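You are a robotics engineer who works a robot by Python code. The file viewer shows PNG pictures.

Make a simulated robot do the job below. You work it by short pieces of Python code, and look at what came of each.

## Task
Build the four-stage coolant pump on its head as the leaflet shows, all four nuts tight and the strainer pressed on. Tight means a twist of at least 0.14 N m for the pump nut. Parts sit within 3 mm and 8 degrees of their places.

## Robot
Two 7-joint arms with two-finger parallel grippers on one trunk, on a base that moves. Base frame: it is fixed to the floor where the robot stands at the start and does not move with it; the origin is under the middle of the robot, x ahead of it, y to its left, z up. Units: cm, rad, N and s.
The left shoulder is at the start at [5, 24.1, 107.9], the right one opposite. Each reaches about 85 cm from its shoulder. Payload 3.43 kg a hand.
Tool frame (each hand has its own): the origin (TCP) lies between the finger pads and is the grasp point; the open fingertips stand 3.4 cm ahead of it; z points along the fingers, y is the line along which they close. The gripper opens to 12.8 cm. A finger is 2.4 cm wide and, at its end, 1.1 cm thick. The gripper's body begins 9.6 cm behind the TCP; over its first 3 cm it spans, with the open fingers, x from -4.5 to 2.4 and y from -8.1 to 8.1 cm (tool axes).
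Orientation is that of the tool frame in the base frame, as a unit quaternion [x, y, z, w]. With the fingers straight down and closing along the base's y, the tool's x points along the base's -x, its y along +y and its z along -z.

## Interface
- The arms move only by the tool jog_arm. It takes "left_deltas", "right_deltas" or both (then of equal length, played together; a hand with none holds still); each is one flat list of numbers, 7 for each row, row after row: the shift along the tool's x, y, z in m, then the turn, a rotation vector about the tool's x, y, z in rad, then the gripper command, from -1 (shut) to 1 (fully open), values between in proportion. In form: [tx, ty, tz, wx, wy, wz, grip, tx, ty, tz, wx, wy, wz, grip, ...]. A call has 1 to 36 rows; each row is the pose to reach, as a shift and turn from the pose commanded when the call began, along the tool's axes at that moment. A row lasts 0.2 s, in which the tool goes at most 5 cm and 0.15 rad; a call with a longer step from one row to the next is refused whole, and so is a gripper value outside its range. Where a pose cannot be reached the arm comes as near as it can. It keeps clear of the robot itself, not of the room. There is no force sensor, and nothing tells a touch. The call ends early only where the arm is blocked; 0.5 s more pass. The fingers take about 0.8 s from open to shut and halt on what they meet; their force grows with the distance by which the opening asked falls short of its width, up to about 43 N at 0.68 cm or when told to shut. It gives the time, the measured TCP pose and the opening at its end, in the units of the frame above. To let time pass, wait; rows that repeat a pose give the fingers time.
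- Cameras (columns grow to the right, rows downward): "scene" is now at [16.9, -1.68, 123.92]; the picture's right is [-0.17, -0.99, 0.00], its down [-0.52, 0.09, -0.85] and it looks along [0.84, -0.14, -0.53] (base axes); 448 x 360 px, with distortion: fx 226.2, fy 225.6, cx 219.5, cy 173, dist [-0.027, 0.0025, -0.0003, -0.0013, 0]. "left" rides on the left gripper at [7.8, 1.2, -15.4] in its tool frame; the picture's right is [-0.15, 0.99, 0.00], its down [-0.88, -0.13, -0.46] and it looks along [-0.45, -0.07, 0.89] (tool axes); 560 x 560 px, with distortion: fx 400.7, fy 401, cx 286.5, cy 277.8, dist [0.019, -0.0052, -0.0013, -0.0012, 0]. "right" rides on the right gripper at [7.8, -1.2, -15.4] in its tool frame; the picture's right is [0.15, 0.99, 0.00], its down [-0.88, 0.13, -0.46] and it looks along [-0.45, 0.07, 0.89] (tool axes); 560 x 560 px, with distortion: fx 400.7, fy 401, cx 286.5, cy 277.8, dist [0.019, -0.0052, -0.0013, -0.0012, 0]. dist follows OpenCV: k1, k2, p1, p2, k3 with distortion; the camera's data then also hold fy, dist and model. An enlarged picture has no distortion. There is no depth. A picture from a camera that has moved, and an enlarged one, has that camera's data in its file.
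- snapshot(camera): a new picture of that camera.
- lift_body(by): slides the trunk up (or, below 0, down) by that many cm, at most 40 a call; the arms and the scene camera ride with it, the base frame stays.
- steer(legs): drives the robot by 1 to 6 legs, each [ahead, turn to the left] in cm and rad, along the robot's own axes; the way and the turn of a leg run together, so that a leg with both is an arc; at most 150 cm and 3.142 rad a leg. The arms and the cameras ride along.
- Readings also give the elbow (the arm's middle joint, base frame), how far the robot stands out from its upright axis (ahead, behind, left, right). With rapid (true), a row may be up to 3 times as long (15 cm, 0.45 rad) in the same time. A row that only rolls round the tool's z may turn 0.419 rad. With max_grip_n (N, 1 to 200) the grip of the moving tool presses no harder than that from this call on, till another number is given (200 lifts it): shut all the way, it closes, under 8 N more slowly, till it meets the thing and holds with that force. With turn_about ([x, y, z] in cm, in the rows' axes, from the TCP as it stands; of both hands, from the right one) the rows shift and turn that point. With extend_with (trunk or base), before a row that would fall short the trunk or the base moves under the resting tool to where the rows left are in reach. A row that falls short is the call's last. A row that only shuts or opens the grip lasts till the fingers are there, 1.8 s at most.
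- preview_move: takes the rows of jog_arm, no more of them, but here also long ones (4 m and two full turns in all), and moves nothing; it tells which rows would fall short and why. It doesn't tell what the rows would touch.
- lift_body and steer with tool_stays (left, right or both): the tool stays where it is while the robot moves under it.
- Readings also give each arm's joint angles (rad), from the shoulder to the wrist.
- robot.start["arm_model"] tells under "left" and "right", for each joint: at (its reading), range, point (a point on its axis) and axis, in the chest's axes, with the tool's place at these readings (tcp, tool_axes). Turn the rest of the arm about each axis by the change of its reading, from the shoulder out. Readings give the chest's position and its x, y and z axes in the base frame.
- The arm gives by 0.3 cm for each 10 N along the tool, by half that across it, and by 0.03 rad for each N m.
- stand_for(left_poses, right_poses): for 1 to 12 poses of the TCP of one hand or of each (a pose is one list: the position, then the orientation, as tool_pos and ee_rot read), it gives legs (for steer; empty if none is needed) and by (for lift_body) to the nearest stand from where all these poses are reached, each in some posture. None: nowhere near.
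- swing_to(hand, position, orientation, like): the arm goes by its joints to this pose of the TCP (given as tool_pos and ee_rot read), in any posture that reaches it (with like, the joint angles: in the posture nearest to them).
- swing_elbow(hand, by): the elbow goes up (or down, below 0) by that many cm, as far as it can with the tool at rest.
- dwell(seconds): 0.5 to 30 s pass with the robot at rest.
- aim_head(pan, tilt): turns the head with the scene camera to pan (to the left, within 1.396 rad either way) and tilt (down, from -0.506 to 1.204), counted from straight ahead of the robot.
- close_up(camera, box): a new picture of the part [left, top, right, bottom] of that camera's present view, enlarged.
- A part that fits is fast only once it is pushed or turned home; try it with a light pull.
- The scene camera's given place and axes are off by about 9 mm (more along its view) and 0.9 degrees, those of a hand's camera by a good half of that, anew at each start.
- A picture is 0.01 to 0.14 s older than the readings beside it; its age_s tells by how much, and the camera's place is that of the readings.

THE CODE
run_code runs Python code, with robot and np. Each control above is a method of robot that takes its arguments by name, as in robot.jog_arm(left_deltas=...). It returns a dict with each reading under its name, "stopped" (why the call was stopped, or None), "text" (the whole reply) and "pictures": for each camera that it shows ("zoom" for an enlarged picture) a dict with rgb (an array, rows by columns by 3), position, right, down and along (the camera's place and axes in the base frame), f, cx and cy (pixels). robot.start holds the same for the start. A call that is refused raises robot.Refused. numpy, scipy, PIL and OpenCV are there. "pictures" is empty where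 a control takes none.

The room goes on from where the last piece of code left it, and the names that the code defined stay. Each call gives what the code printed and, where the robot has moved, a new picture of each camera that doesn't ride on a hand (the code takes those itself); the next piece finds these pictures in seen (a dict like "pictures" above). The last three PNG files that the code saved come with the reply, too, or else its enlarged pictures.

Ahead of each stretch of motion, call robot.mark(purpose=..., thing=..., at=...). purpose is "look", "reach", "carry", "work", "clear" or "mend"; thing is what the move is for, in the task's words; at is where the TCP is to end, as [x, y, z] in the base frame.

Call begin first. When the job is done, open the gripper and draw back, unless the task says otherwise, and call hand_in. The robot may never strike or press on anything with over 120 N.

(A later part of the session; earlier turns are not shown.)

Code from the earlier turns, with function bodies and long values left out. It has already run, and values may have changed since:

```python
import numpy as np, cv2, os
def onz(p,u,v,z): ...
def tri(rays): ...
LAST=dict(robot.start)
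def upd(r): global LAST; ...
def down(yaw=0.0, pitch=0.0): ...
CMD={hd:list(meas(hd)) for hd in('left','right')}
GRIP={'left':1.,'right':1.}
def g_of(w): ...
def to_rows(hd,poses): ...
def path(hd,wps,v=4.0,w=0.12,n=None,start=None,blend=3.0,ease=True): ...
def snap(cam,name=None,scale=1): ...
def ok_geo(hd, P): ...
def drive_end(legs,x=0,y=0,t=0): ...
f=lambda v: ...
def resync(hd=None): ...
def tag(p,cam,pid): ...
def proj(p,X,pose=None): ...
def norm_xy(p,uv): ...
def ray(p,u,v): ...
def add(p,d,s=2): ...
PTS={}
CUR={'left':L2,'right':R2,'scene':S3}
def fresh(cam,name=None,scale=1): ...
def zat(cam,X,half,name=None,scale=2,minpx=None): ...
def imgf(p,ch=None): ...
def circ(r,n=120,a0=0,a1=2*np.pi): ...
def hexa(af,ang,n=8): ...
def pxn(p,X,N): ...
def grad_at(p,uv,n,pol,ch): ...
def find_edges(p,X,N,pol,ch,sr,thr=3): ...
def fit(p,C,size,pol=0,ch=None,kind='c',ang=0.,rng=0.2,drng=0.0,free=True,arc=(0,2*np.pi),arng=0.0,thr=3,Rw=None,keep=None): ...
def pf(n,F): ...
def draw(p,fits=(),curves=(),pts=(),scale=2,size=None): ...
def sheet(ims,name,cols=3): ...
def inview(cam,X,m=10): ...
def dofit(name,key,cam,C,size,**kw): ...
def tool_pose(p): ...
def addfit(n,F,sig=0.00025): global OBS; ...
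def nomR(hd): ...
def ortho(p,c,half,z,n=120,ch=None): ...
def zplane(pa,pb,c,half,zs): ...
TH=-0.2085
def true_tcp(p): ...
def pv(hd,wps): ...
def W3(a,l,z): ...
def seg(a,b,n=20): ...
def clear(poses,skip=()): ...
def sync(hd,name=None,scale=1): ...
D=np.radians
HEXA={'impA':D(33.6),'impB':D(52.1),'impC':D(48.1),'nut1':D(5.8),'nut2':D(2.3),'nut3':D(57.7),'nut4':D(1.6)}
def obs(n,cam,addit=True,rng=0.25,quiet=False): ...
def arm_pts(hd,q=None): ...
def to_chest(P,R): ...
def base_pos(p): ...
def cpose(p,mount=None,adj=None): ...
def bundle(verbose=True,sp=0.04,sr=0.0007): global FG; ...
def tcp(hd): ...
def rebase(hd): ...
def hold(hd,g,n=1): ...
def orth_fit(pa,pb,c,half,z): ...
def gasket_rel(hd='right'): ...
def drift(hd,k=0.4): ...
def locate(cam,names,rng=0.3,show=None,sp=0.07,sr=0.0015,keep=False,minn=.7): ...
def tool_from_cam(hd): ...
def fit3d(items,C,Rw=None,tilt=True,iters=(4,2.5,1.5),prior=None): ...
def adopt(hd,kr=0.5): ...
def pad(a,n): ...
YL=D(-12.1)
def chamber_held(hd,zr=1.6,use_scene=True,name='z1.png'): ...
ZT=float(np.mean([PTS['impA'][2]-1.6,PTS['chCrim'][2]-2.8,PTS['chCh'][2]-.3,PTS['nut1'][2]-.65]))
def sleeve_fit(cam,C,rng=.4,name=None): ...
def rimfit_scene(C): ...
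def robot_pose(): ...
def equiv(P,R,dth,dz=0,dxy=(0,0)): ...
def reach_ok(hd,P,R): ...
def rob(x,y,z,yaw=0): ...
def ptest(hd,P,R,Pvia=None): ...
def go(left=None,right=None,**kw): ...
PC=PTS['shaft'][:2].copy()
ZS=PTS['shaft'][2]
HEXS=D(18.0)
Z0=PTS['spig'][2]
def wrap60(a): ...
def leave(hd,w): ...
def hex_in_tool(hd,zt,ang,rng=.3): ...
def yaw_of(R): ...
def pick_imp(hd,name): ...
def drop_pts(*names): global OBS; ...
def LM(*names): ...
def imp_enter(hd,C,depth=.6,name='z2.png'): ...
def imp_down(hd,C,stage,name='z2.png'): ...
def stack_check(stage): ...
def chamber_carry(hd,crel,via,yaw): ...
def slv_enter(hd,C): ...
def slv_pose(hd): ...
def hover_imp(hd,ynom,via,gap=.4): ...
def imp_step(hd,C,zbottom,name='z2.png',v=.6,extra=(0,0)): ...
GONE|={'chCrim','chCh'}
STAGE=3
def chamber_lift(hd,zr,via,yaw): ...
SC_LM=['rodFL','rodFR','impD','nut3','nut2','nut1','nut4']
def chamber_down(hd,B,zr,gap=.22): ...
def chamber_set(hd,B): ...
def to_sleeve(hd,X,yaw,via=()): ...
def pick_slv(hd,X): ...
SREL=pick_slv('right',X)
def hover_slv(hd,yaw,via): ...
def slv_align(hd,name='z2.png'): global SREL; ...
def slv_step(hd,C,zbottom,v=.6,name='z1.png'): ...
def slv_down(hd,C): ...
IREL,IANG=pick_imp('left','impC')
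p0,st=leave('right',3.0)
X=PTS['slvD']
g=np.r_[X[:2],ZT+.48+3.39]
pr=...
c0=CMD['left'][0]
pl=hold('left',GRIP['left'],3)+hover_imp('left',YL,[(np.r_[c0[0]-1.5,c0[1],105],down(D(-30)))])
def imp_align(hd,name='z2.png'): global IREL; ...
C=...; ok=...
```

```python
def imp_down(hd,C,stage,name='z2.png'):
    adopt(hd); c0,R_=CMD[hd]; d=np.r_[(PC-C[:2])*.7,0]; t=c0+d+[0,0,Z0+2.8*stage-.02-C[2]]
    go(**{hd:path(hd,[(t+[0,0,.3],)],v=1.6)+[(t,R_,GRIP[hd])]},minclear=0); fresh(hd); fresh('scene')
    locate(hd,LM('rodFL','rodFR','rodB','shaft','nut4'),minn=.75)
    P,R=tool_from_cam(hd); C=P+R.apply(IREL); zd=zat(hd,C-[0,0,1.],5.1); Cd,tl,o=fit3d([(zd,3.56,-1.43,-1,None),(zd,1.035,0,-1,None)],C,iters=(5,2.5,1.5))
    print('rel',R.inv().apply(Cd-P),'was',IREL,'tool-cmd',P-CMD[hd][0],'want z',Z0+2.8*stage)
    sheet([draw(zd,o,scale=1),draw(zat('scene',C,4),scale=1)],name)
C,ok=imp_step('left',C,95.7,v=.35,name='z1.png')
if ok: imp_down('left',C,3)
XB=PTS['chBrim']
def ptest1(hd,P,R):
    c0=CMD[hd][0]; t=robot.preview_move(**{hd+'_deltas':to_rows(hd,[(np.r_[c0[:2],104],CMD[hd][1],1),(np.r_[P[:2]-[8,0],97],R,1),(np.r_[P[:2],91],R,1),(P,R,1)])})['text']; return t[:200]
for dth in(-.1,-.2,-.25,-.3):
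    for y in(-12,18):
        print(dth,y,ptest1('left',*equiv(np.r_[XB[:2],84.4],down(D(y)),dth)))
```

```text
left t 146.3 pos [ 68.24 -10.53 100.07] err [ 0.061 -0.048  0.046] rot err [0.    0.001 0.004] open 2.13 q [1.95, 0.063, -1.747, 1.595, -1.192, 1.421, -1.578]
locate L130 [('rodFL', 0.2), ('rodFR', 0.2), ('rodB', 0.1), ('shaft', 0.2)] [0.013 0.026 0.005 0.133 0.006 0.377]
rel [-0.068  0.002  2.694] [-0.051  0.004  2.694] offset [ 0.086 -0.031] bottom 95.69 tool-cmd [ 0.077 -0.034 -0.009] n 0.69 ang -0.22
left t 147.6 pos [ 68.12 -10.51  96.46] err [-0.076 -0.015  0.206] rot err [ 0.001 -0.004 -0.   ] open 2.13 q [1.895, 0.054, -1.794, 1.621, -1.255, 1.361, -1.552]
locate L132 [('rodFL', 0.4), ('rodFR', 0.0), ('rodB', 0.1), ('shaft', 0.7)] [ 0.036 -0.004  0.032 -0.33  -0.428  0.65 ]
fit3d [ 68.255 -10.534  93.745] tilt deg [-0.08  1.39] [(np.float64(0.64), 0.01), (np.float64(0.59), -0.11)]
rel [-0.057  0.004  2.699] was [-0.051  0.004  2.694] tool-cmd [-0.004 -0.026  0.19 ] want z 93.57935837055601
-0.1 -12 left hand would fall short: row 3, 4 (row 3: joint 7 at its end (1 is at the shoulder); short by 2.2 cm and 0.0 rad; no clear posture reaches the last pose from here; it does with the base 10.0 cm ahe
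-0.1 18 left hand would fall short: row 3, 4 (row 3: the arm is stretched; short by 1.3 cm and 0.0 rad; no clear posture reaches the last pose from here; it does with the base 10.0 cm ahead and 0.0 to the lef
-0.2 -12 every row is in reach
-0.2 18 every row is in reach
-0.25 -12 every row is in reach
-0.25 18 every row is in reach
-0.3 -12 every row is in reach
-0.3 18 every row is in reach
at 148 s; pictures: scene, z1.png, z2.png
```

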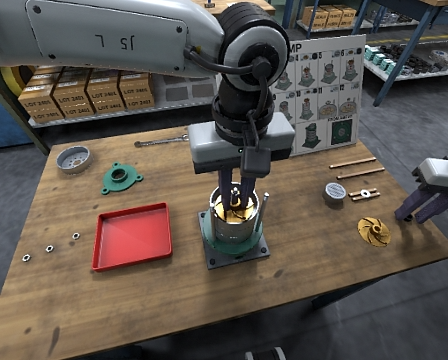

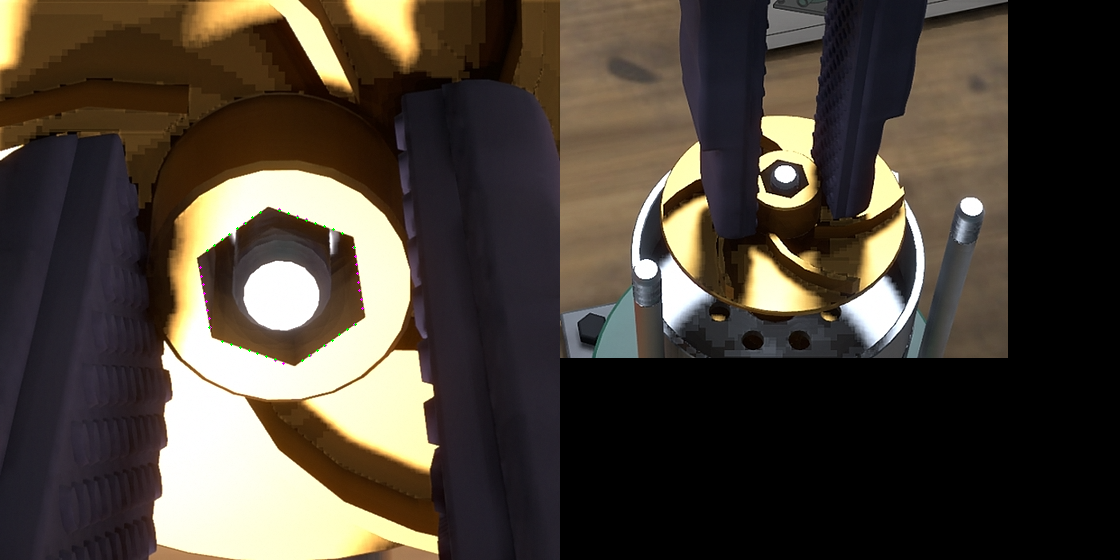

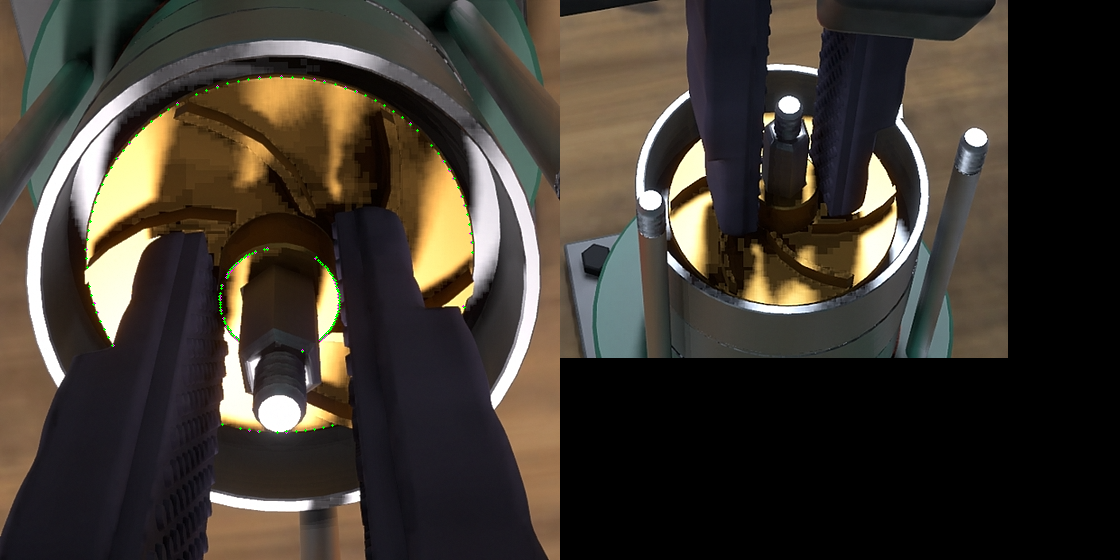

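```python
adopt('left'); p0,st=leave('left',3.2); c0=st[0]; YB=D(8)
pl=p0+path('left',[(np.r_[c0[:2],103.4],None,g_of(3.2)),(np.r_[85,4,101],down(D(-2)),g_of(8)),(np.r_[XB[:2]-[6,2.5],94],down(YB),g_of(10.6))],v=3.9,blend=2.5,start=st)
robot.mark(purpose='reach',thing='chamber',at=[float(XB[0]),float(XB[1]),84.4])
r=go(left=pl); fresh('scene'); locate('scene',LM(*SC_LM,'shaft','rodB')); ims=stack_check(3); sheet(ims,'z1.png')
c,th=robot_pose(); r=upd(robot.steer(legs=[[0,float(TH-.23-th)]],tool_stays='both')); print(r['stopped'],r['robot x, y, heading'],r['left_tool_pos'],r['right_tool_pos'],r['chest position'])
for c in CUR: fresh(c)
for hd in('left','right'): CMD[hd]=list(tcp(hd)); drift(hd,.5)
Fd=obs('chBrim','left',addit=False,rng=.5); snap('left','z2.png')
```

```text
left t 152.5 pos [100.59  18.26  93.71] err [-0.115 -0.074 -0.29 ] rot err [0.004 0.    0.003] open 10.59 q [1.714, 0.56, -1.881, 0.897, -1.332, 1.468, -2.391]
locate S134 [('rodFL', 0.3), ('rodFR', 0.3), ('impD', 0.2), ('nut3', 0.4), ('nut2', 0.1), ('nut1', 0.3), ('shaft', 0.3), ('rodB', 0.3)] [-0.006  0.015 -0.    -0.116  0.095 -0.056]
want 93.57935837055601
fit3d [ 68.307 -10.502  93.597] tilt deg [-0.  0.] [(np.float64(0.93), 0.01)]
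fit3d [ 68.215 -10.527  93.675] tilt deg [-0. -0.] [(np.float64(0.69), -0.06), (np.float64(0.53), -0.15)]
hub       S134 [ 68.172 -10.493  93.579] size 1.035 ang 0.0 n 0.7 rms 0.39
hub top z if on the axis 93.4853277349925
None [32.45, 6.35, -0.437] [100.74, 18.13, 93.76] [53.65, -50.71, 83.82] [32.76, 6.31, 116.68]
chBrim    L135 [106.61   20.87   82.816] size 4.450 ang 0.0 n 0.94 rms 0.28
at 155 s; pictures: scene, z1.png, z2.png
```

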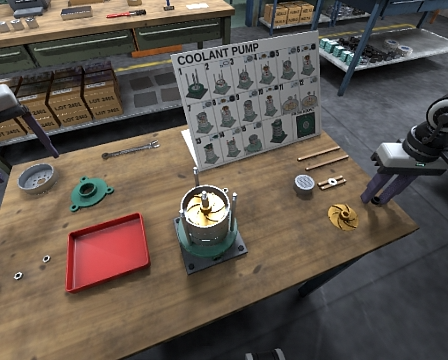

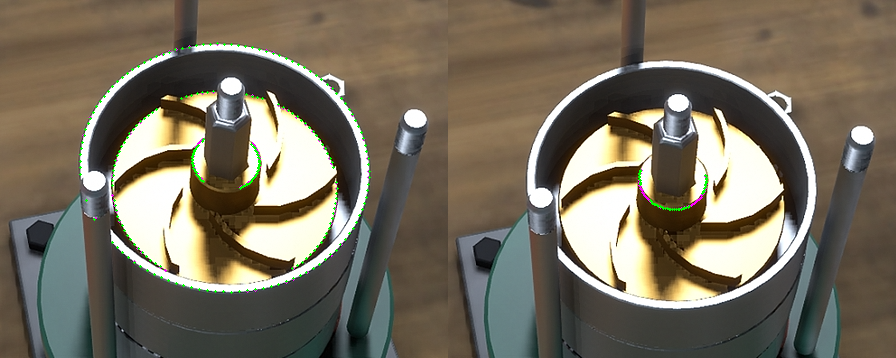

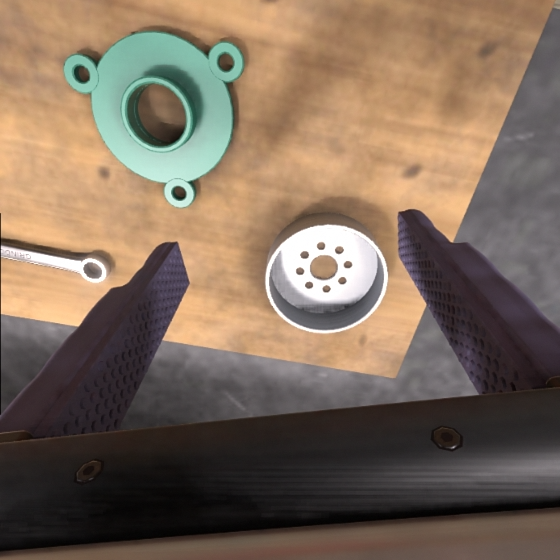

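```python
locate('left',['chBrim'],minn=.6); locate('scene',LM(*SC_LM,'shaft','rodB','chBrim'))
zc=zat('left',PTS['cover'],6.8); zcs=zat('scene',PTS['cover'],6.8)
EF={}
for k in('ear0','ear1','ear2'):
    ze=zat('left',PTS[k],1.4); F=fit(ze,PTS[k],.5,pol=0,rng=.3,drng=.08,thr=1.5); pf(k,F); F2=fit(ze,F['C'],1.1,pol=0,rng=.06,drng=.08,thr=1.5); pf(k+'o',F2); EF[k]=(F,F2)
sheet([draw(zc,scale=1),draw(EF['ear1'][0]['p'],EF['ear1'],scale=1),draw(zcs,scale=1)],'z1.png')
X=Fd['C']; g=np.r_[X[:2],84.42]
pl=path('left',[(np.r_[X[:2],90],down(YB)),(g,)],v=3,blend=2)
r=go(left=pl); fresh('left'); print(drift('left'))
Fd=obs('chBrim','left',addit=False,rng=.5); P,R=tool_from_cam('left'); crel=R.inv().apply(Fd['C']-P); print('chamber in tool',crel)
```

```text
locate L135 [('chBrim', 0.1)] [ 0.055 -0.028  0.023 -0.303 -0.765 -0.233]
locate S137 [('rodFL', 0.4), ('rodFR', 0.2), ('impD', 0.5), ('nut3', 0.6), ('nut4', 0.8), ('shaft', 0.2), ('rodB', 0.3), ('chBrim', 0.6)] [-0.02   0.027 -0.009 -0.3   -0.059  0.16 ]
ear0      L135 [93.038  5.379 80.805] size 0.474 ang 0.0 n 1.0 rms 0.11
ear0o     L135 [93.039  5.343 80.805] size 1.014 ang 0.0 n 1.0 rms 0.24
ear1      L135 [92.442 14.345 80.805] size 0.474 ang 0.0 n 1.0 rms 0.15
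ear1o     L135 [92.441 14.334 80.805] size 1.016 ang 0.0 n 0.99 rms 0.25
ear2      L135 [100.526  10.356  80.805] size 0.555 ang 0.0 n 1.0 rms 0.11
ear2o     L135 [100.527  10.356  80.805] size 1.016 ang 0.0 n 0.98 rms 0.22
left t 156.3 pos [106.61  20.86  84.33] err [-0.   -0.01 -0.09] rot err [0.002 0.    0.003] open 10.59 q [1.489, 0.599, -1.848, 0.524, -1.321, 1.353, -2.655]
(array([ 0.055, -0.041, -0.047]), array([0.001, 0.001, 0.001]))
chBrim    L138 [106.618  20.785  82.816] size 4.466 ang 0.0 n 0.76 rms 0.27
chamber in tool [ 0.04  -0.046  1.549]
at 156 s; pictures: scene, z1.png
```

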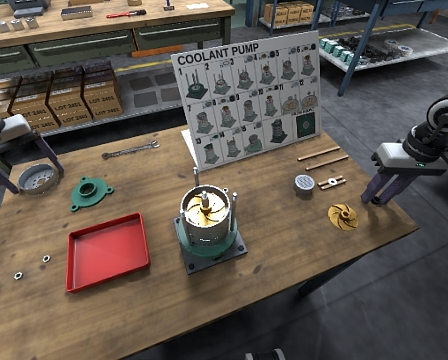

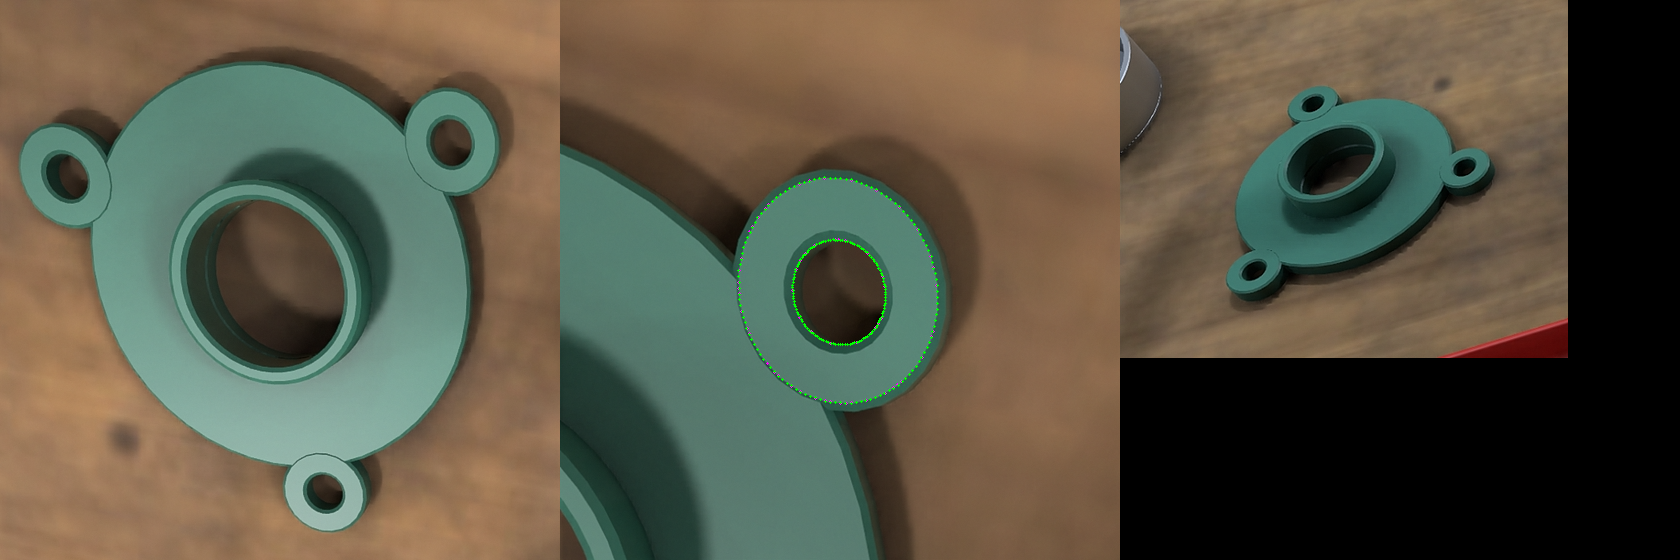

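```python
STAGE=4; GONE|={'chBrim','chBh'}
c0,R_=CMD['left']; t0=c0+R_.apply([0,crel[1],0]); go(left=[(t0,R_,g_of(8.76))]*3); assert 8.7<LAST['left_opening']<9.1
C,B=chamber_lift('left',1.55,[(t0+[-.5,0,8],),(np.r_[80,0,105],down(D(-8)))],YL)
if np.linalg.norm(B[:2]-PC)<.6: C,B=chamber_down('left',B,1.55)
```

```text
left t 157.6 pos [106.61  20.84  84.33] err [-0.029  0.032 -0.071] rot err [ 0.001 -0.     0.002] open 8.96 q [1.489, 0.599, -1.848, 0.522, -1.321, 1.353, -2.655]
19 {'board': (15.68, 'body', 11), 'rods': (2.06, 'fing-', 18), 'hood': (30.45, 'upper', 5)}
left t 161.8 pos [ 68.18 -10.63 103.22] err [-0.056 -0.131 -0.01 ] rot err [-0.002 -0.002  0.005] open 8.96 q [1.983, 0.232, -1.71, 1.71, -1.18, 1.478, -1.475]
(array([-0.05 , -0.133, -0.119]), array([-0.001, -0.   ,  0.004]))
locate L139 [('rodFL', 0.1)] [ 0.014  0.029  0.007  0.264 -0.147  0.06 ]
locate S140 [('impD', 0.0), ('nut3', 0.0)] [-0.008  0.001 -0.001 -0.019  0.216  0.071]
fit3d [ 68.173 -10.592 101.587] tilt deg [-0.018  0.326] [(np.float64(0.94), 0.07), (np.float64(1.0), 0.14), (np.float64(0.98), -0.1)]
rim offset [-0.063 -0.093] bottom [-0.079 -0.094] 98.79 in tool [0.028 0.001 1.553] tool tilt [0.001 0.001 0.002] tool-cmd [-0.015 -0.046 -0.042]
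left t 163.1 pos [ 68.21 -10.48  98.37] err [-0.085 -0.021  0.156] rot err [ 0.    -0.002  0.003] open 8.96 q [1.906, 0.236, -1.768, 1.756, -1.269, 1.401, -1.445]
locate L141 [('rodFL', 0.2), ('rodFR', 0.4), ('shaft', 0.6)] [ 0.102  0.04  -0.008  0.324 -0.815  0.001]
locate S142 [('rodFL', 0.2), ('impD', 0.1), ('nut3', 0.1)] [-0.015  0.015 -0.017 -0.218  0.074  0.125]
fit3d [ 68.315 -10.357  96.756] tilt deg [-0.079  0.233] [(np.float64(0.93), 0.07), (np.float64(0.73), 0.02), (np.float64(0.92), 0.02)]
rim offset [0.079 0.142] bottom [0.068 0.139] 93.96 in tool [ 0.025 -0.003  1.561] tool tilt [-0.001  0.001  0.003] tool-cmd [0.046 0.103 0.103]
at 163 s; pictures: scene, z1.png
```

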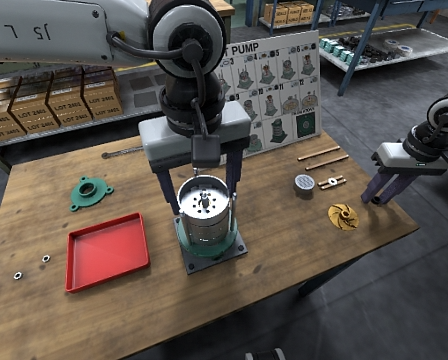

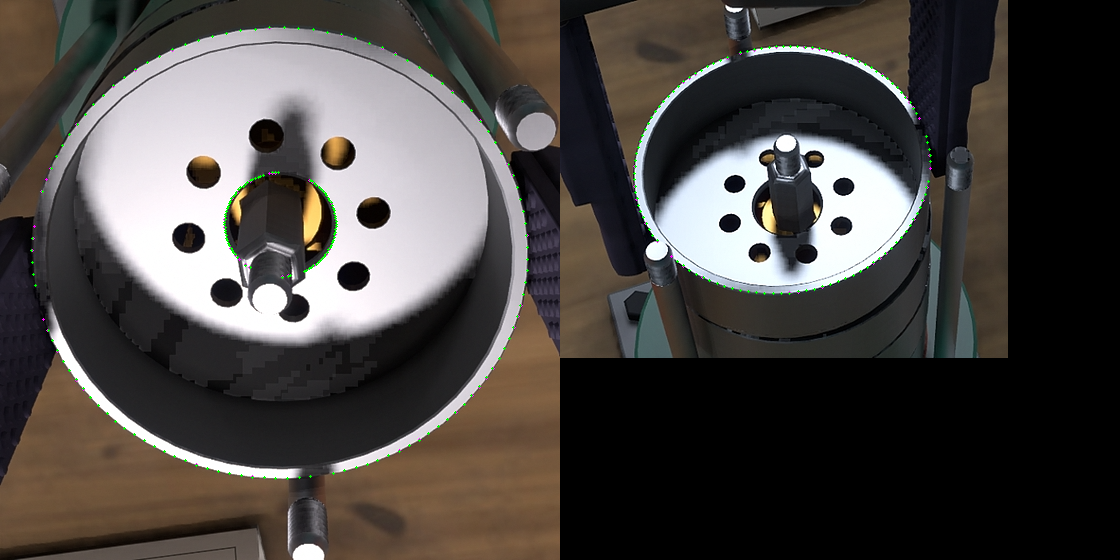

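```python
SC_LM=['rodFL','rodFR','rodB','impD','nut3','nut2','nut4']
C,B=chamber_set('left',B+[.01,.02,0])
```

```text
left t 164.4 pos [ 68.35 -10.63  97.95] err [ 0.132 -0.013  0.112] rot err [-0.002 -0.004 -0.005] open 9.98 q [1.899, 0.225, -1.772, 1.747, -1.278, 1.396, -1.452]
locate L143 [('rodFL', 0.4), ('rodFR', 0.2), ('shaft', 0.6)] [-0.036  0.025  0.023  0.018 -0.088  0.213]
locate S144 [('rodFL', 0.3), ('rodFR', 0.2), ('impD', 0.3), ('nut3', 0.2)] [-0.013  0.033 -0.011 -0.445  0.016  0.062]
fit3d [ 68.289 -10.643  96.407] tilt deg [0.198 0.312] [(np.float64(0.98), 0.04), (np.float64(0.75), -0.03), (np.float64(0.99), 0.04)]
rim offset [ 0.052 -0.144] bottom [ 0.037 -0.134] 93.61 in tool [ 0.016 -0.007  1.578] tool tilt [-0.002 -0.    -0.006] tool-cmd [ 0.088 -0.019  0.147]
at 164 s; pictures: scene, z1.png
```

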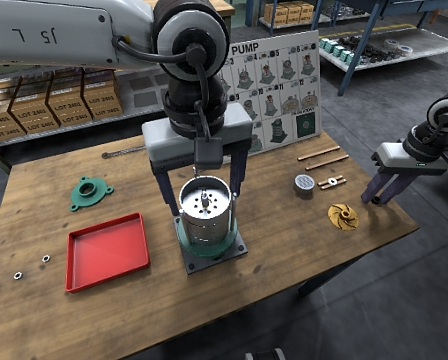

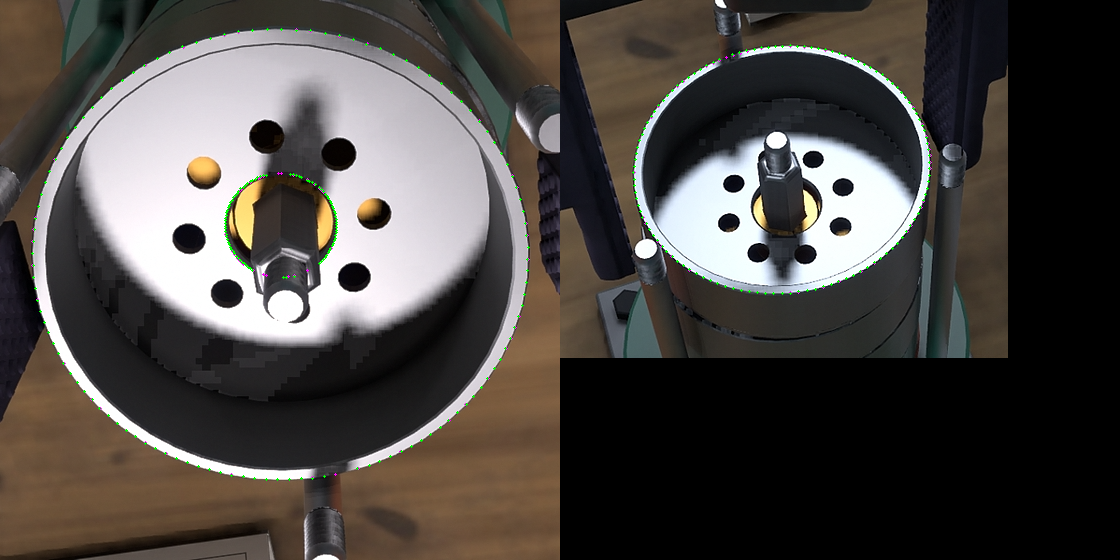

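```python
EARS=np.array([EF[k][1]['C'] for k in('ear0','ear1','ear2')]); CV=EARS.mean(0); 
def ear_angle(E): v=E[:,:2]-E[:,:2].mean(0); return np.angle(np.mean(np.exp(3j*np.arctan2(v[:,1],v[:,0]))))/3
RODS=np.array([PTS[k] for k in('rodB','rodFL','rodFR')]); print(CV,np.degrees(ear_angle(EARS)),np.degrees(ear_angle(RODS)),np.linalg.norm(EARS[:,:2]-CV[:2],axis=1),np.linalg.norm(RODS[:,:2]-PC,axis=1))
for z in(81.8,82.0,82.2):
    F=fit(zc,np.r_[CV[:2],z],1.92,pol=-1,rng=.25,drng=.15,thr=1.5); pf('neck %.1f'%z,F)
robot.mark(purpose='reach',thing='sleeve',at=[float(x) for x in CMD['right'][0]])
SREL=pick_slv('right',PTS['slvD'])
adopt('left'); c0,_=CMD['left']; YCV=ear_angle(EARS)
pl=path('left',[(np.r_[c0[:2],103.2],None,g_of(10)),(np.r_[c0[:2]*.3+CV[:2]*.7,100],down(YCV),g_of(5.6)),(np.r_[CV[:2],93],),(np.r_[CV[:2],88.5],)],v=3.8,blend=2.5)
pr=hover_slv('right',YL,[(np.r_[61,-31,104.8],down(D(-20)))]); print(len(pl),len(pr),clear(pl),clear(pr))
robot.mark(purpose='carry',thing='sleeve',at=[float(PC[0]),float(PC[1]),97.6])
r=go(left=pl,right=pr); fresh('right'); fresh('scene'); print(drift('right'))
C=slv_align('right')
if np.linalg.norm(C[:2]-PC)<.5: C,ok=slv_step('right',C,96.68)
```

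```text
[95.335 10.011 80.805] 3.800573797797386 -11.997226608044679 [5.203 5.203 5.203] [5.203 5.204 5.202]
neck 81.8 L135 [95.362  9.889 81.8  ] size 2.131 ang 0.0 n 1.0 rms 0.07
neck 82.0 L135 [95.345  9.951 82.   ] size 2.115 ang 0.0 n 1.0 rms 0.07
neck 82.2 L135 [95.327 10.012 82.2  ] size 2.099 ang 0.0 n 1.0 rms 0.07
slv o     R145 [ 54.186 -50.119  81.215] size 0.940 ang 0.0 n 0.18 rms 0.47
slv i     R145 [ 53.722 -49.622  81.215] size 0.790 ang 0.0 n 0.08 rms 0.32
in tool [0.165 0.847 2.657]
Traceback (most recent call last):
  File "code89", line 8, in <module>
    SREL=pick_slv('right',PTS['slvD'])
  File "code80", line 7, in pick_slv
    assert min(F['n'],G_['n'])>.5 and abs(rel[1])<.6
           ^^^^^^^^^^^^^^^^^^^^^^^^^^^^^^^^^^^^^^^^^
AssertionError
at 164 s; pictures: 1181_zoom.png
```

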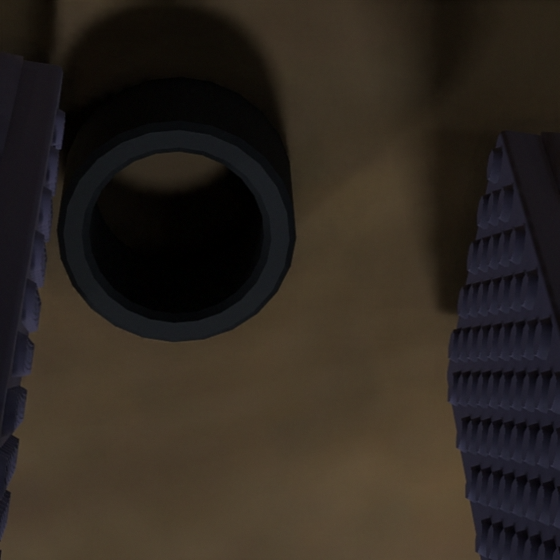

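```python
z=zat('right',PTS['slvD'],1.5); X=onz(z,178,233,ZT+1.2); print(X,PTS['slvD']); locate('scene',LM(*SC_LM))
SREL=pick_slv('right',X)
adopt('left'); c0,_=CMD['left']; YCV=ear_angle(EARS)
pl=path('left',[(np.r_[c0[:2],103.2],None,g_of(10)),(np.r_[c0[:2]*.3+CV[:2]*.7,100],down(YCV),g_of(5.6)),(np.r_[CV[:2],93],),(np.r_[CV[:2],88.5],)],v=3.8,blend=2.5)
pr=hover_slv('right',YL,[(np.r_[61,-31,104.8],down(D(-20)))]); print(len(pl),len(pr),clear(pl),clear(pr))
robot.mark(purpose='carry',thing='sleeve',at=[float(PC[0]),float(PC[1]),97.6])
r=go(left=pl,right=pr); fresh('right'); fresh('scene'); print(drift('right'))
C=slv_align('right')
if np.linalg.norm(C[:2]-PC)<.5: C,ok=slv_step('right',C,96.68,name='z3.png')
```

```text
[ 53.037 -51.169  81.215] [ 53.818 -50.608  81.155]
locate S144 [('rodFL', 0.3), ('rodFR', 0.2), ('impD', 0.3), ('nut3', 0.2)] [-0.013  0.033 -0.011 -0.447  0.018  0.061]
slv o     R146 [ 53.074 -51.206  81.215] size 0.940 ang 0.0 n 0.56 rms 0.49
slv i     R146 [ 53.072 -51.209  81.215] size 0.790 ang 0.0 n 0.53 rms 0.49
in tool [ 0.119 -0.753  2.65 ]
Traceback (most recent call last):
  File "code90", line 3, in <module>
    SREL=pick_slv('right',X)
  File "code80", line 7, in pick_slv
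    assert min(F['n'],G_['n'])>.5 and abs(rel[1])<.6
           ^^^^^^^^^^^^^^^^^^^^^^^^^^^^^^^^^^^^^^^^^
AssertionError
at 164 s; pictures: 1187_zoom.png, 1188_zoom.png, 1190_zoom.png
```

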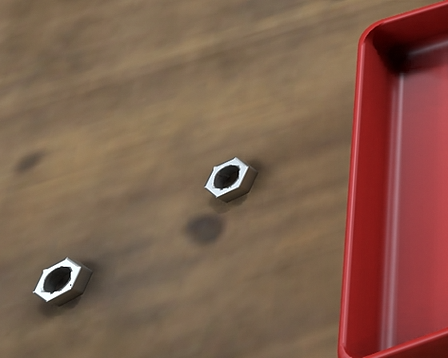

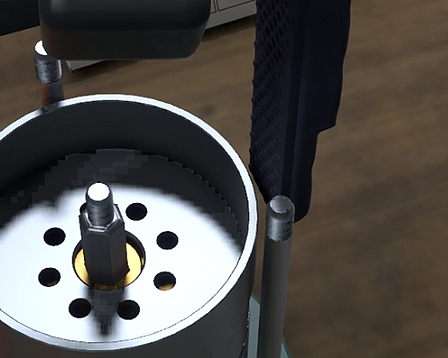

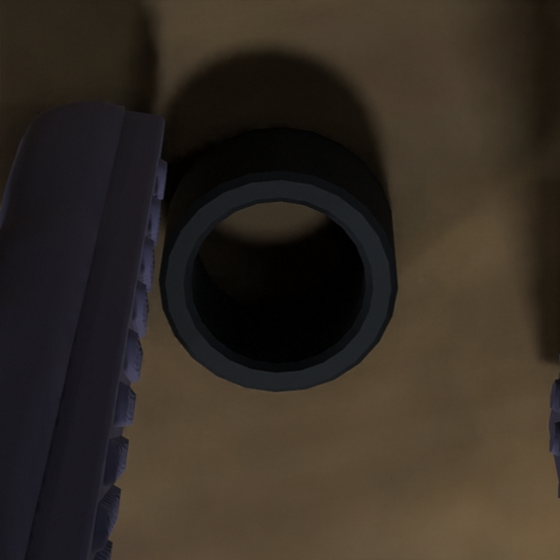

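```python
def slv_rel(hd,X,rng=.4):
    P,R=tool_from_cam(hd); z=zat(hd,X,1.5); F=fit(z,X,.94,pol=-1,rng=rng,drng=.03,thr=.8); G_=fit(z,F['C'],.79,pol=1,rng=.05,drng=.03,thr=.8); pf('o',F); pf('i',G_)
    return R.inv().apply((F['C']+G_['C'])/2-P),F,G_
rel,F,G_=slv_rel('right',np.array([53.07,-51.2,ZT+1.2])); print(rel)
c0,R_=CMD['right']; t=c0+R_.apply([rel[0],rel[1],0]); go(right=[(t,R_,GRIP['right']),(t,R_,g_of(2.8))]+[(t,R_,g_of(1.8))]*3); fresh('right'); drift('right')
SREL,F,G_=slv_rel('right',np.r_[tool_from_cam('right')[0][:2],ZT+1.2]); print(SREL); assert 1.85<LAST['right_opening']<2.05
sheet([(np.sqrt(draw(F['p'],[F,G_],scale=1)/255.)*255).astype(np.uint8)],'z1.png')
adopt('left'); c0,_=CMD['left']; YCV=ear_angle(EARS)
pl=path('left',[(np.r_[c0[:2],103.2],None,g_of(10)),(np.r_[c0[:2]*.3+CV[:2]*.7,100],down(YCV),g_of(5.6)),(np.r_[CV[:2],93],),(np.r_[CV[:2],88.5],)],v=3.8,blend=2.5)
pr=hover_slv('right',YL,[(np.r_[61,-31,104.8],down(D(-20)))]); print(len(pl),len(pr),clear(pl),clear(pr))
robot.mark(purpose='carry',thing='sleeve',at=[float(PC[0]),float(PC[1]),97.6])
r=go(left=pl,right=pr); fresh('right'); fresh('scene'); print(drift('right'))
C=slv_align('right')
if np.linalg.norm(C[:2]-PC)<.5: C,ok=slv_step('right',C,96.68,name='z3.png')
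```

```text
o         R146 [ 53.08  -51.208  81.215] size 0.933 ang 0.0 n 0.96 rms 0.31
i         R146 [ 53.08  -51.208  81.215] size 0.782 ang 0.0 n 1.0 rms 0.24
[ 0.112 -0.75   2.65 ]
right t 166.4 pos [ 53.15 -51.17  83.99] err [0.053 0.052 0.126] rot err [-0.001 -0.003  0.   ] open 1.93 q [1.71, 1.26, -2.035, 1.689, -1.56, 1.237, -2.553]
o         R147 [ 53.176 -51.182  81.215] size 0.940 ang 0.0 n 0.85 rms 0.33
i         R147 [ 53.176 -51.183  81.215] size 0.788 ang 0.0 n 0.82 rms 0.22
[-0.092 -0.009  2.78 ]
14 18 {'board': (13.45, 'body', 6), 'rods': (0.49, 'fing-', 3), 'hood': (31.9, 'upper', 12)} {'board': (20.9, 'body', 0), 'rods': (1.36, 'fing-', 17), 'hood': (44.72, 'body', 17)}
left t 170.4 pos [95.47 10.08 88.44] err [ 0.135  0.069 -0.06 ] rot err [-0.     0.002 -0.   ] open 5.64 q [1.689, 0.742, -1.923, 1.325, -1.415, 1.332, -2.086]
right t 170.4 pos [ 68.22 -10.42 102.03] err [ 0.072  0.051 -0.083] rot err [-0.002  0.004 -0.003] open 1.94 q [1.963, 0.232, -1.723, 1.721, -1.199, 1.466, -1.929]
(array([ 0.038,  0.115, -0.068]), array([-0.002,  0.005, -0.004]))
locate R148 [('rodFL', 0.0), ('rodFR', 0.1), ('rodB', 0.0), ('nut4', 0.4)] [ 0.006 -0.048  0.008 -0.104 -0.967  0.446]
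locate S149 [('rodFL', 0.3), ('rodFR', 0.4), ('impD', 0.2), ('nut3', 0.1)] [-0.015  0.017 -0.007 -0.366  0.083 -0.017]
slv o     R148 [ 68.292 -10.448  99.278] size 0.940 ang 0.0 n 0.78 rms 0.39
slv i     R148 [ 68.292 -10.449  99.278] size 0.790 ang 0.0 n 0.89 rms 0.30
scene far rim S149 [ 68.151 -10.424  99.218] size 1.000 ang 0.0 n 0.52 rms 0.37
offset [0.056 0.051] stereo [0.123 0.021] -0.2493271669710424 [0.05, 0.05] in tool [-0.094 -0.01   2.78 ] [-0.092 -0.009  2.78 ]
right t 171.5 pos [ 68.19 -10.62 100.8 ] err [ 0.032 -0.155  0.14 ] rot err [-0.001 -0.001 -0.001] open 1.94 q [1.943, 0.236, -1.738, 1.737, -1.223, 1.445, -1.92]
locate R150 [('rodFL', 0.0), ('rodFR', 0.2), ('rodB', 0.3), ('shaft', 0.4), ('nut4', 0.2)] [ 0.032  0.099 -0.017  0.098 -0.328 -0.024]
fit3d [ 68.271 -10.538  97.952] tilt deg [-0.583 -0.132] [(np.float64(0.66), -0.11), (np.float64(0.86), 0.11), (np.float64(1.0), 0.07)]
offset [ 0.026 -0.04 ] bottom 96.77 seen-tool [ 0.009  0.001 -0.019] tool-cmd [ 0.024 -0.041  0.09 ]
at 171 s; pictures: scene, z1.png, z2.png, z3.png
```

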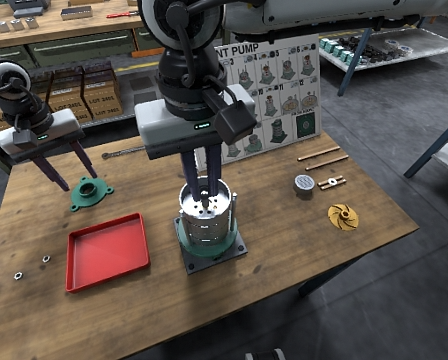

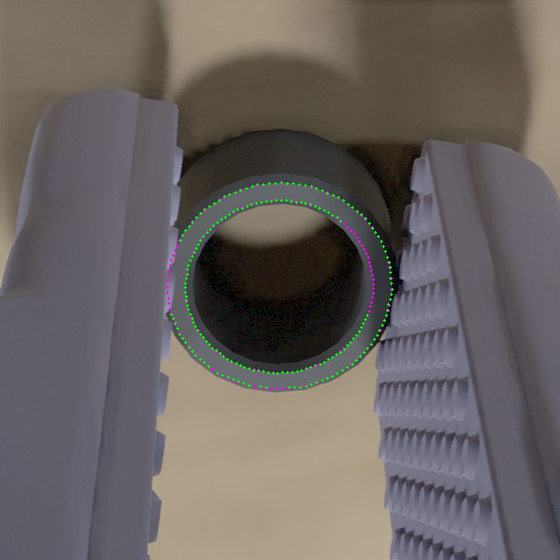

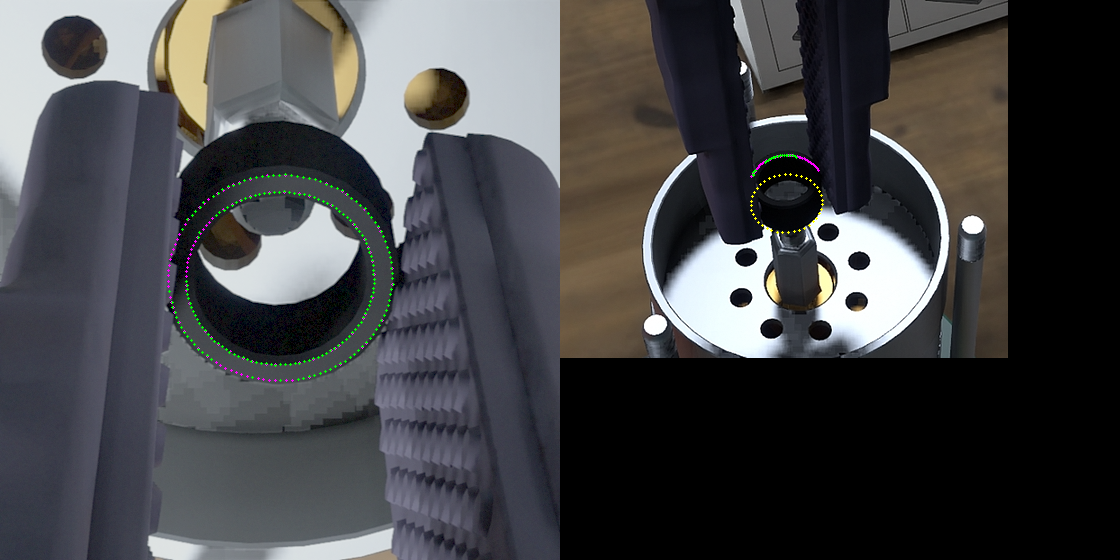

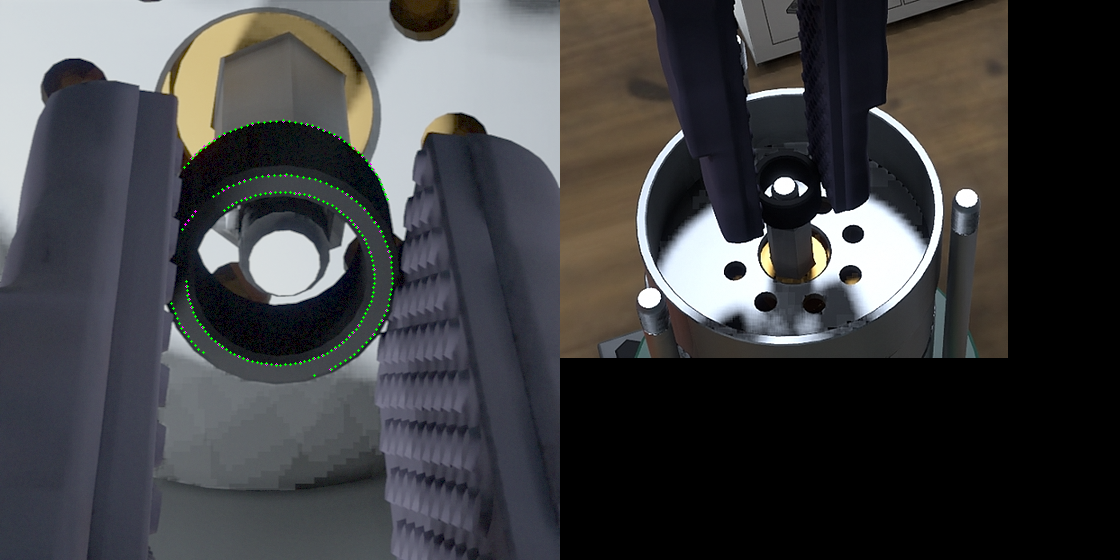

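```python
Cn=C.copy(); Cn[:2]=PC+(C[:2]-PC)*.4
C,ok=slv_step('right',Cn,95.3,v=.45)
if ok: sheet(slv_down('right',C),'z2.png')
```

```text
right t 172.7 pos [ 68.23 -10.47  99.13] err [ 0.059  0.02  -0.15 ] rot err [-0.002  0.001 -0.   ] open 1.94 q [1.916, 0.232, -1.756, 1.747, -1.251, 1.421, -1.909]
locate R152 [('rodFL', 0.2), ('rodFR', 0.4), ('rodB', 0.2), ('shaft', 0.3), ('nut4', 0.4)] [ 0.044  0.062  0.053 -0.333 -0.445 -1.54 ]
fit3d [ 68.282 -10.483  96.401] tilt deg [-0.481  0.225] [(np.float64(0.66), -0.04), (np.float64(0.62), 0.07), (np.float64(1.0), 0.04)]
offset [0.034 0.015] bottom 95.22 seen-tool [ 0.012  0.001 -0.019] tool-cmd [ 0.022  0.042 -0.08 ]
right t 174.0 pos [ 68.09 -10.55  97.69] err [-0.079 -0.091  0.21 ] rot err [-0.    -0.002 -0.   ] open 1.94 q [1.89, 0.23, -1.775, 1.752, -1.283, 1.396, -1.902]
locate R154 [('rodFL', 0.1), ('rodFR', 0.3), ('shaft', 0.5), ('nut4', 0.3)] [ 0.074  0.028  0.009 -0.34  -0.311 -0.816]
top by tool [ 68.329 -10.519  94.904] want 94.799358370556 [ 0.078 -0.026  0.204]
rim       R154 [ 68.291 -10.606  96.399] size 4.470 ang 0.0 n 0.74 rms 0.21
at 174 s; pictures: scene, z1.png, z2.png
```

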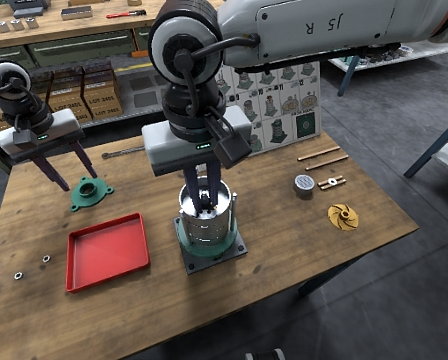

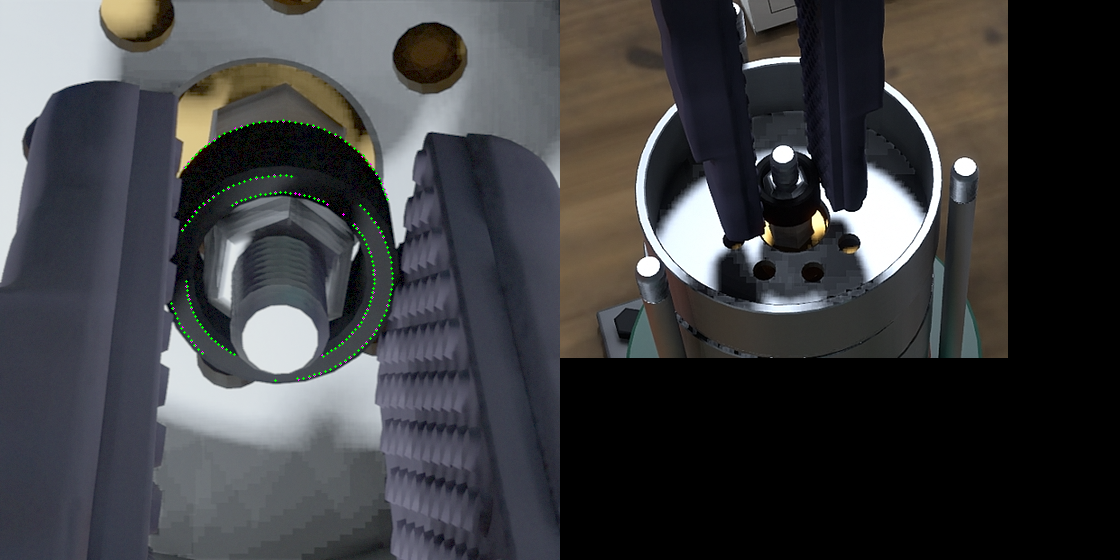

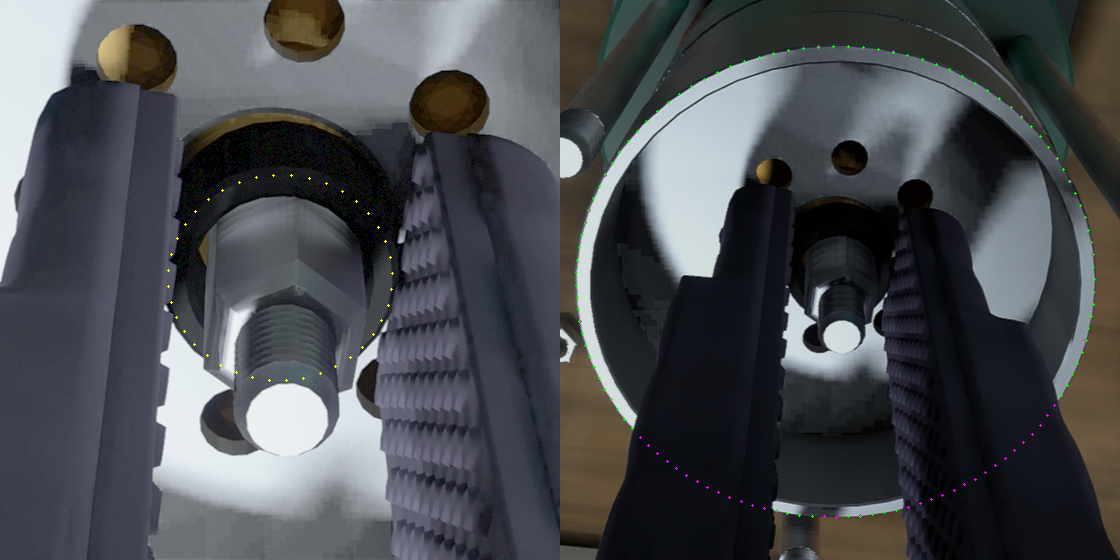

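```python
c0,R_=CMD['right']; go(right=[(c0-[0,0,.15],R_,GRIP['right'])]*2+[(c0-[0,0,.15],R_,g_of(3.0))],minclear=0); fresh('right')
locate('right',LM('rodFL','rodFR','shaft','nut4'),minn=.7); C=np.r_[PC,Z0+8.4+1.22]
im2=draw(zat('right',C,1.5),curves=[circ(.94,40)[0]+C],scale=1); im2=(np.sqrt(im2/255.)*255).astype(np.uint8)
adopt('right'); c0=CMD['right'][0]; X=PTS['impD']; ypick=YL-wrap60(HEXS-HEXA['impD']); g=np.r_[X[:2],ZT+.9+3.39]
pr=path('right',[(np.r_[c0[:2],103.4],None,g_of(3.0)),(np.r_[c0[:2]*.3+X[:2]*.7,102],down(ypick),g_of(3.6)),(np.r_[X[:2],92],None,None),(g,)],v=3.8,blend=2.2)
print(len(pr),clear(pr)); robot.mark(purpose='reach',thing='impeller',at=[float(x) for x in g])
r=go(right=pr); fresh('right'); fresh('scene'); print(drift('right'))
locate('scene',LM(*SC_LM,'shaft')); zs=zat('scene',C,2); ims=[im2,draw(zs,curves=[circ(.94,40)[0]+C],scale=1)]; sheet(ims,'z1.png')
# washer, strainer and pump nut seen from here
zw=zat('scene',PTS['washer'],3); zst=zat('scene',PTS['strainer'],3); sheet([draw(zw,scale=1),draw(zst,scale=1),draw(CUR['right'],scale=1)],'z2.png')
```

```text
right t 175.1 pos [ 68.27 -10.65  97.38] err [ 0.101 -0.191  0.05 ] rot err [-0.002 -0.001 -0.   ] open 3.06 q [1.887, 0.229, -1.78, 1.754, -1.288, 1.393, -1.899]
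locate R156 [('rodFL', 0.1), ('rodFR', 0.7), ('shaft', 0.3), ('nut4', 0.6)] [-0.025  0.147 -0.042 -1.067 -1.231 -0.994]
15 {'board': (20.81, 'fing-', 0), 'rods': (1.26, 'fing+', 3), 'hood': (44.33, 'body', 0)}
right t 178.5 pos [ 54.62 -40.53  84.31] err [-0.081  0.033  0.005] rot err [ 0.006 -0.003  0.003] open 3.54 q [1.682, 1.178, -2.016, 1.967, -1.662, 1.236, -2.442]
(array([-0.135, -0.03 ,  0.025]), array([ 0.005, -0.002,  0.004]))
locate S158 [('rodFL', 0.1), ('rodFR', 0.1), ('rodB', 0.2), ('nut3', 0.1), ('shaft', 0.2)] [-0.002  0.006 -0.018  0.107  0.064 -0.115]
at 179 s; pictures: scene, z1.png, z2.png
```

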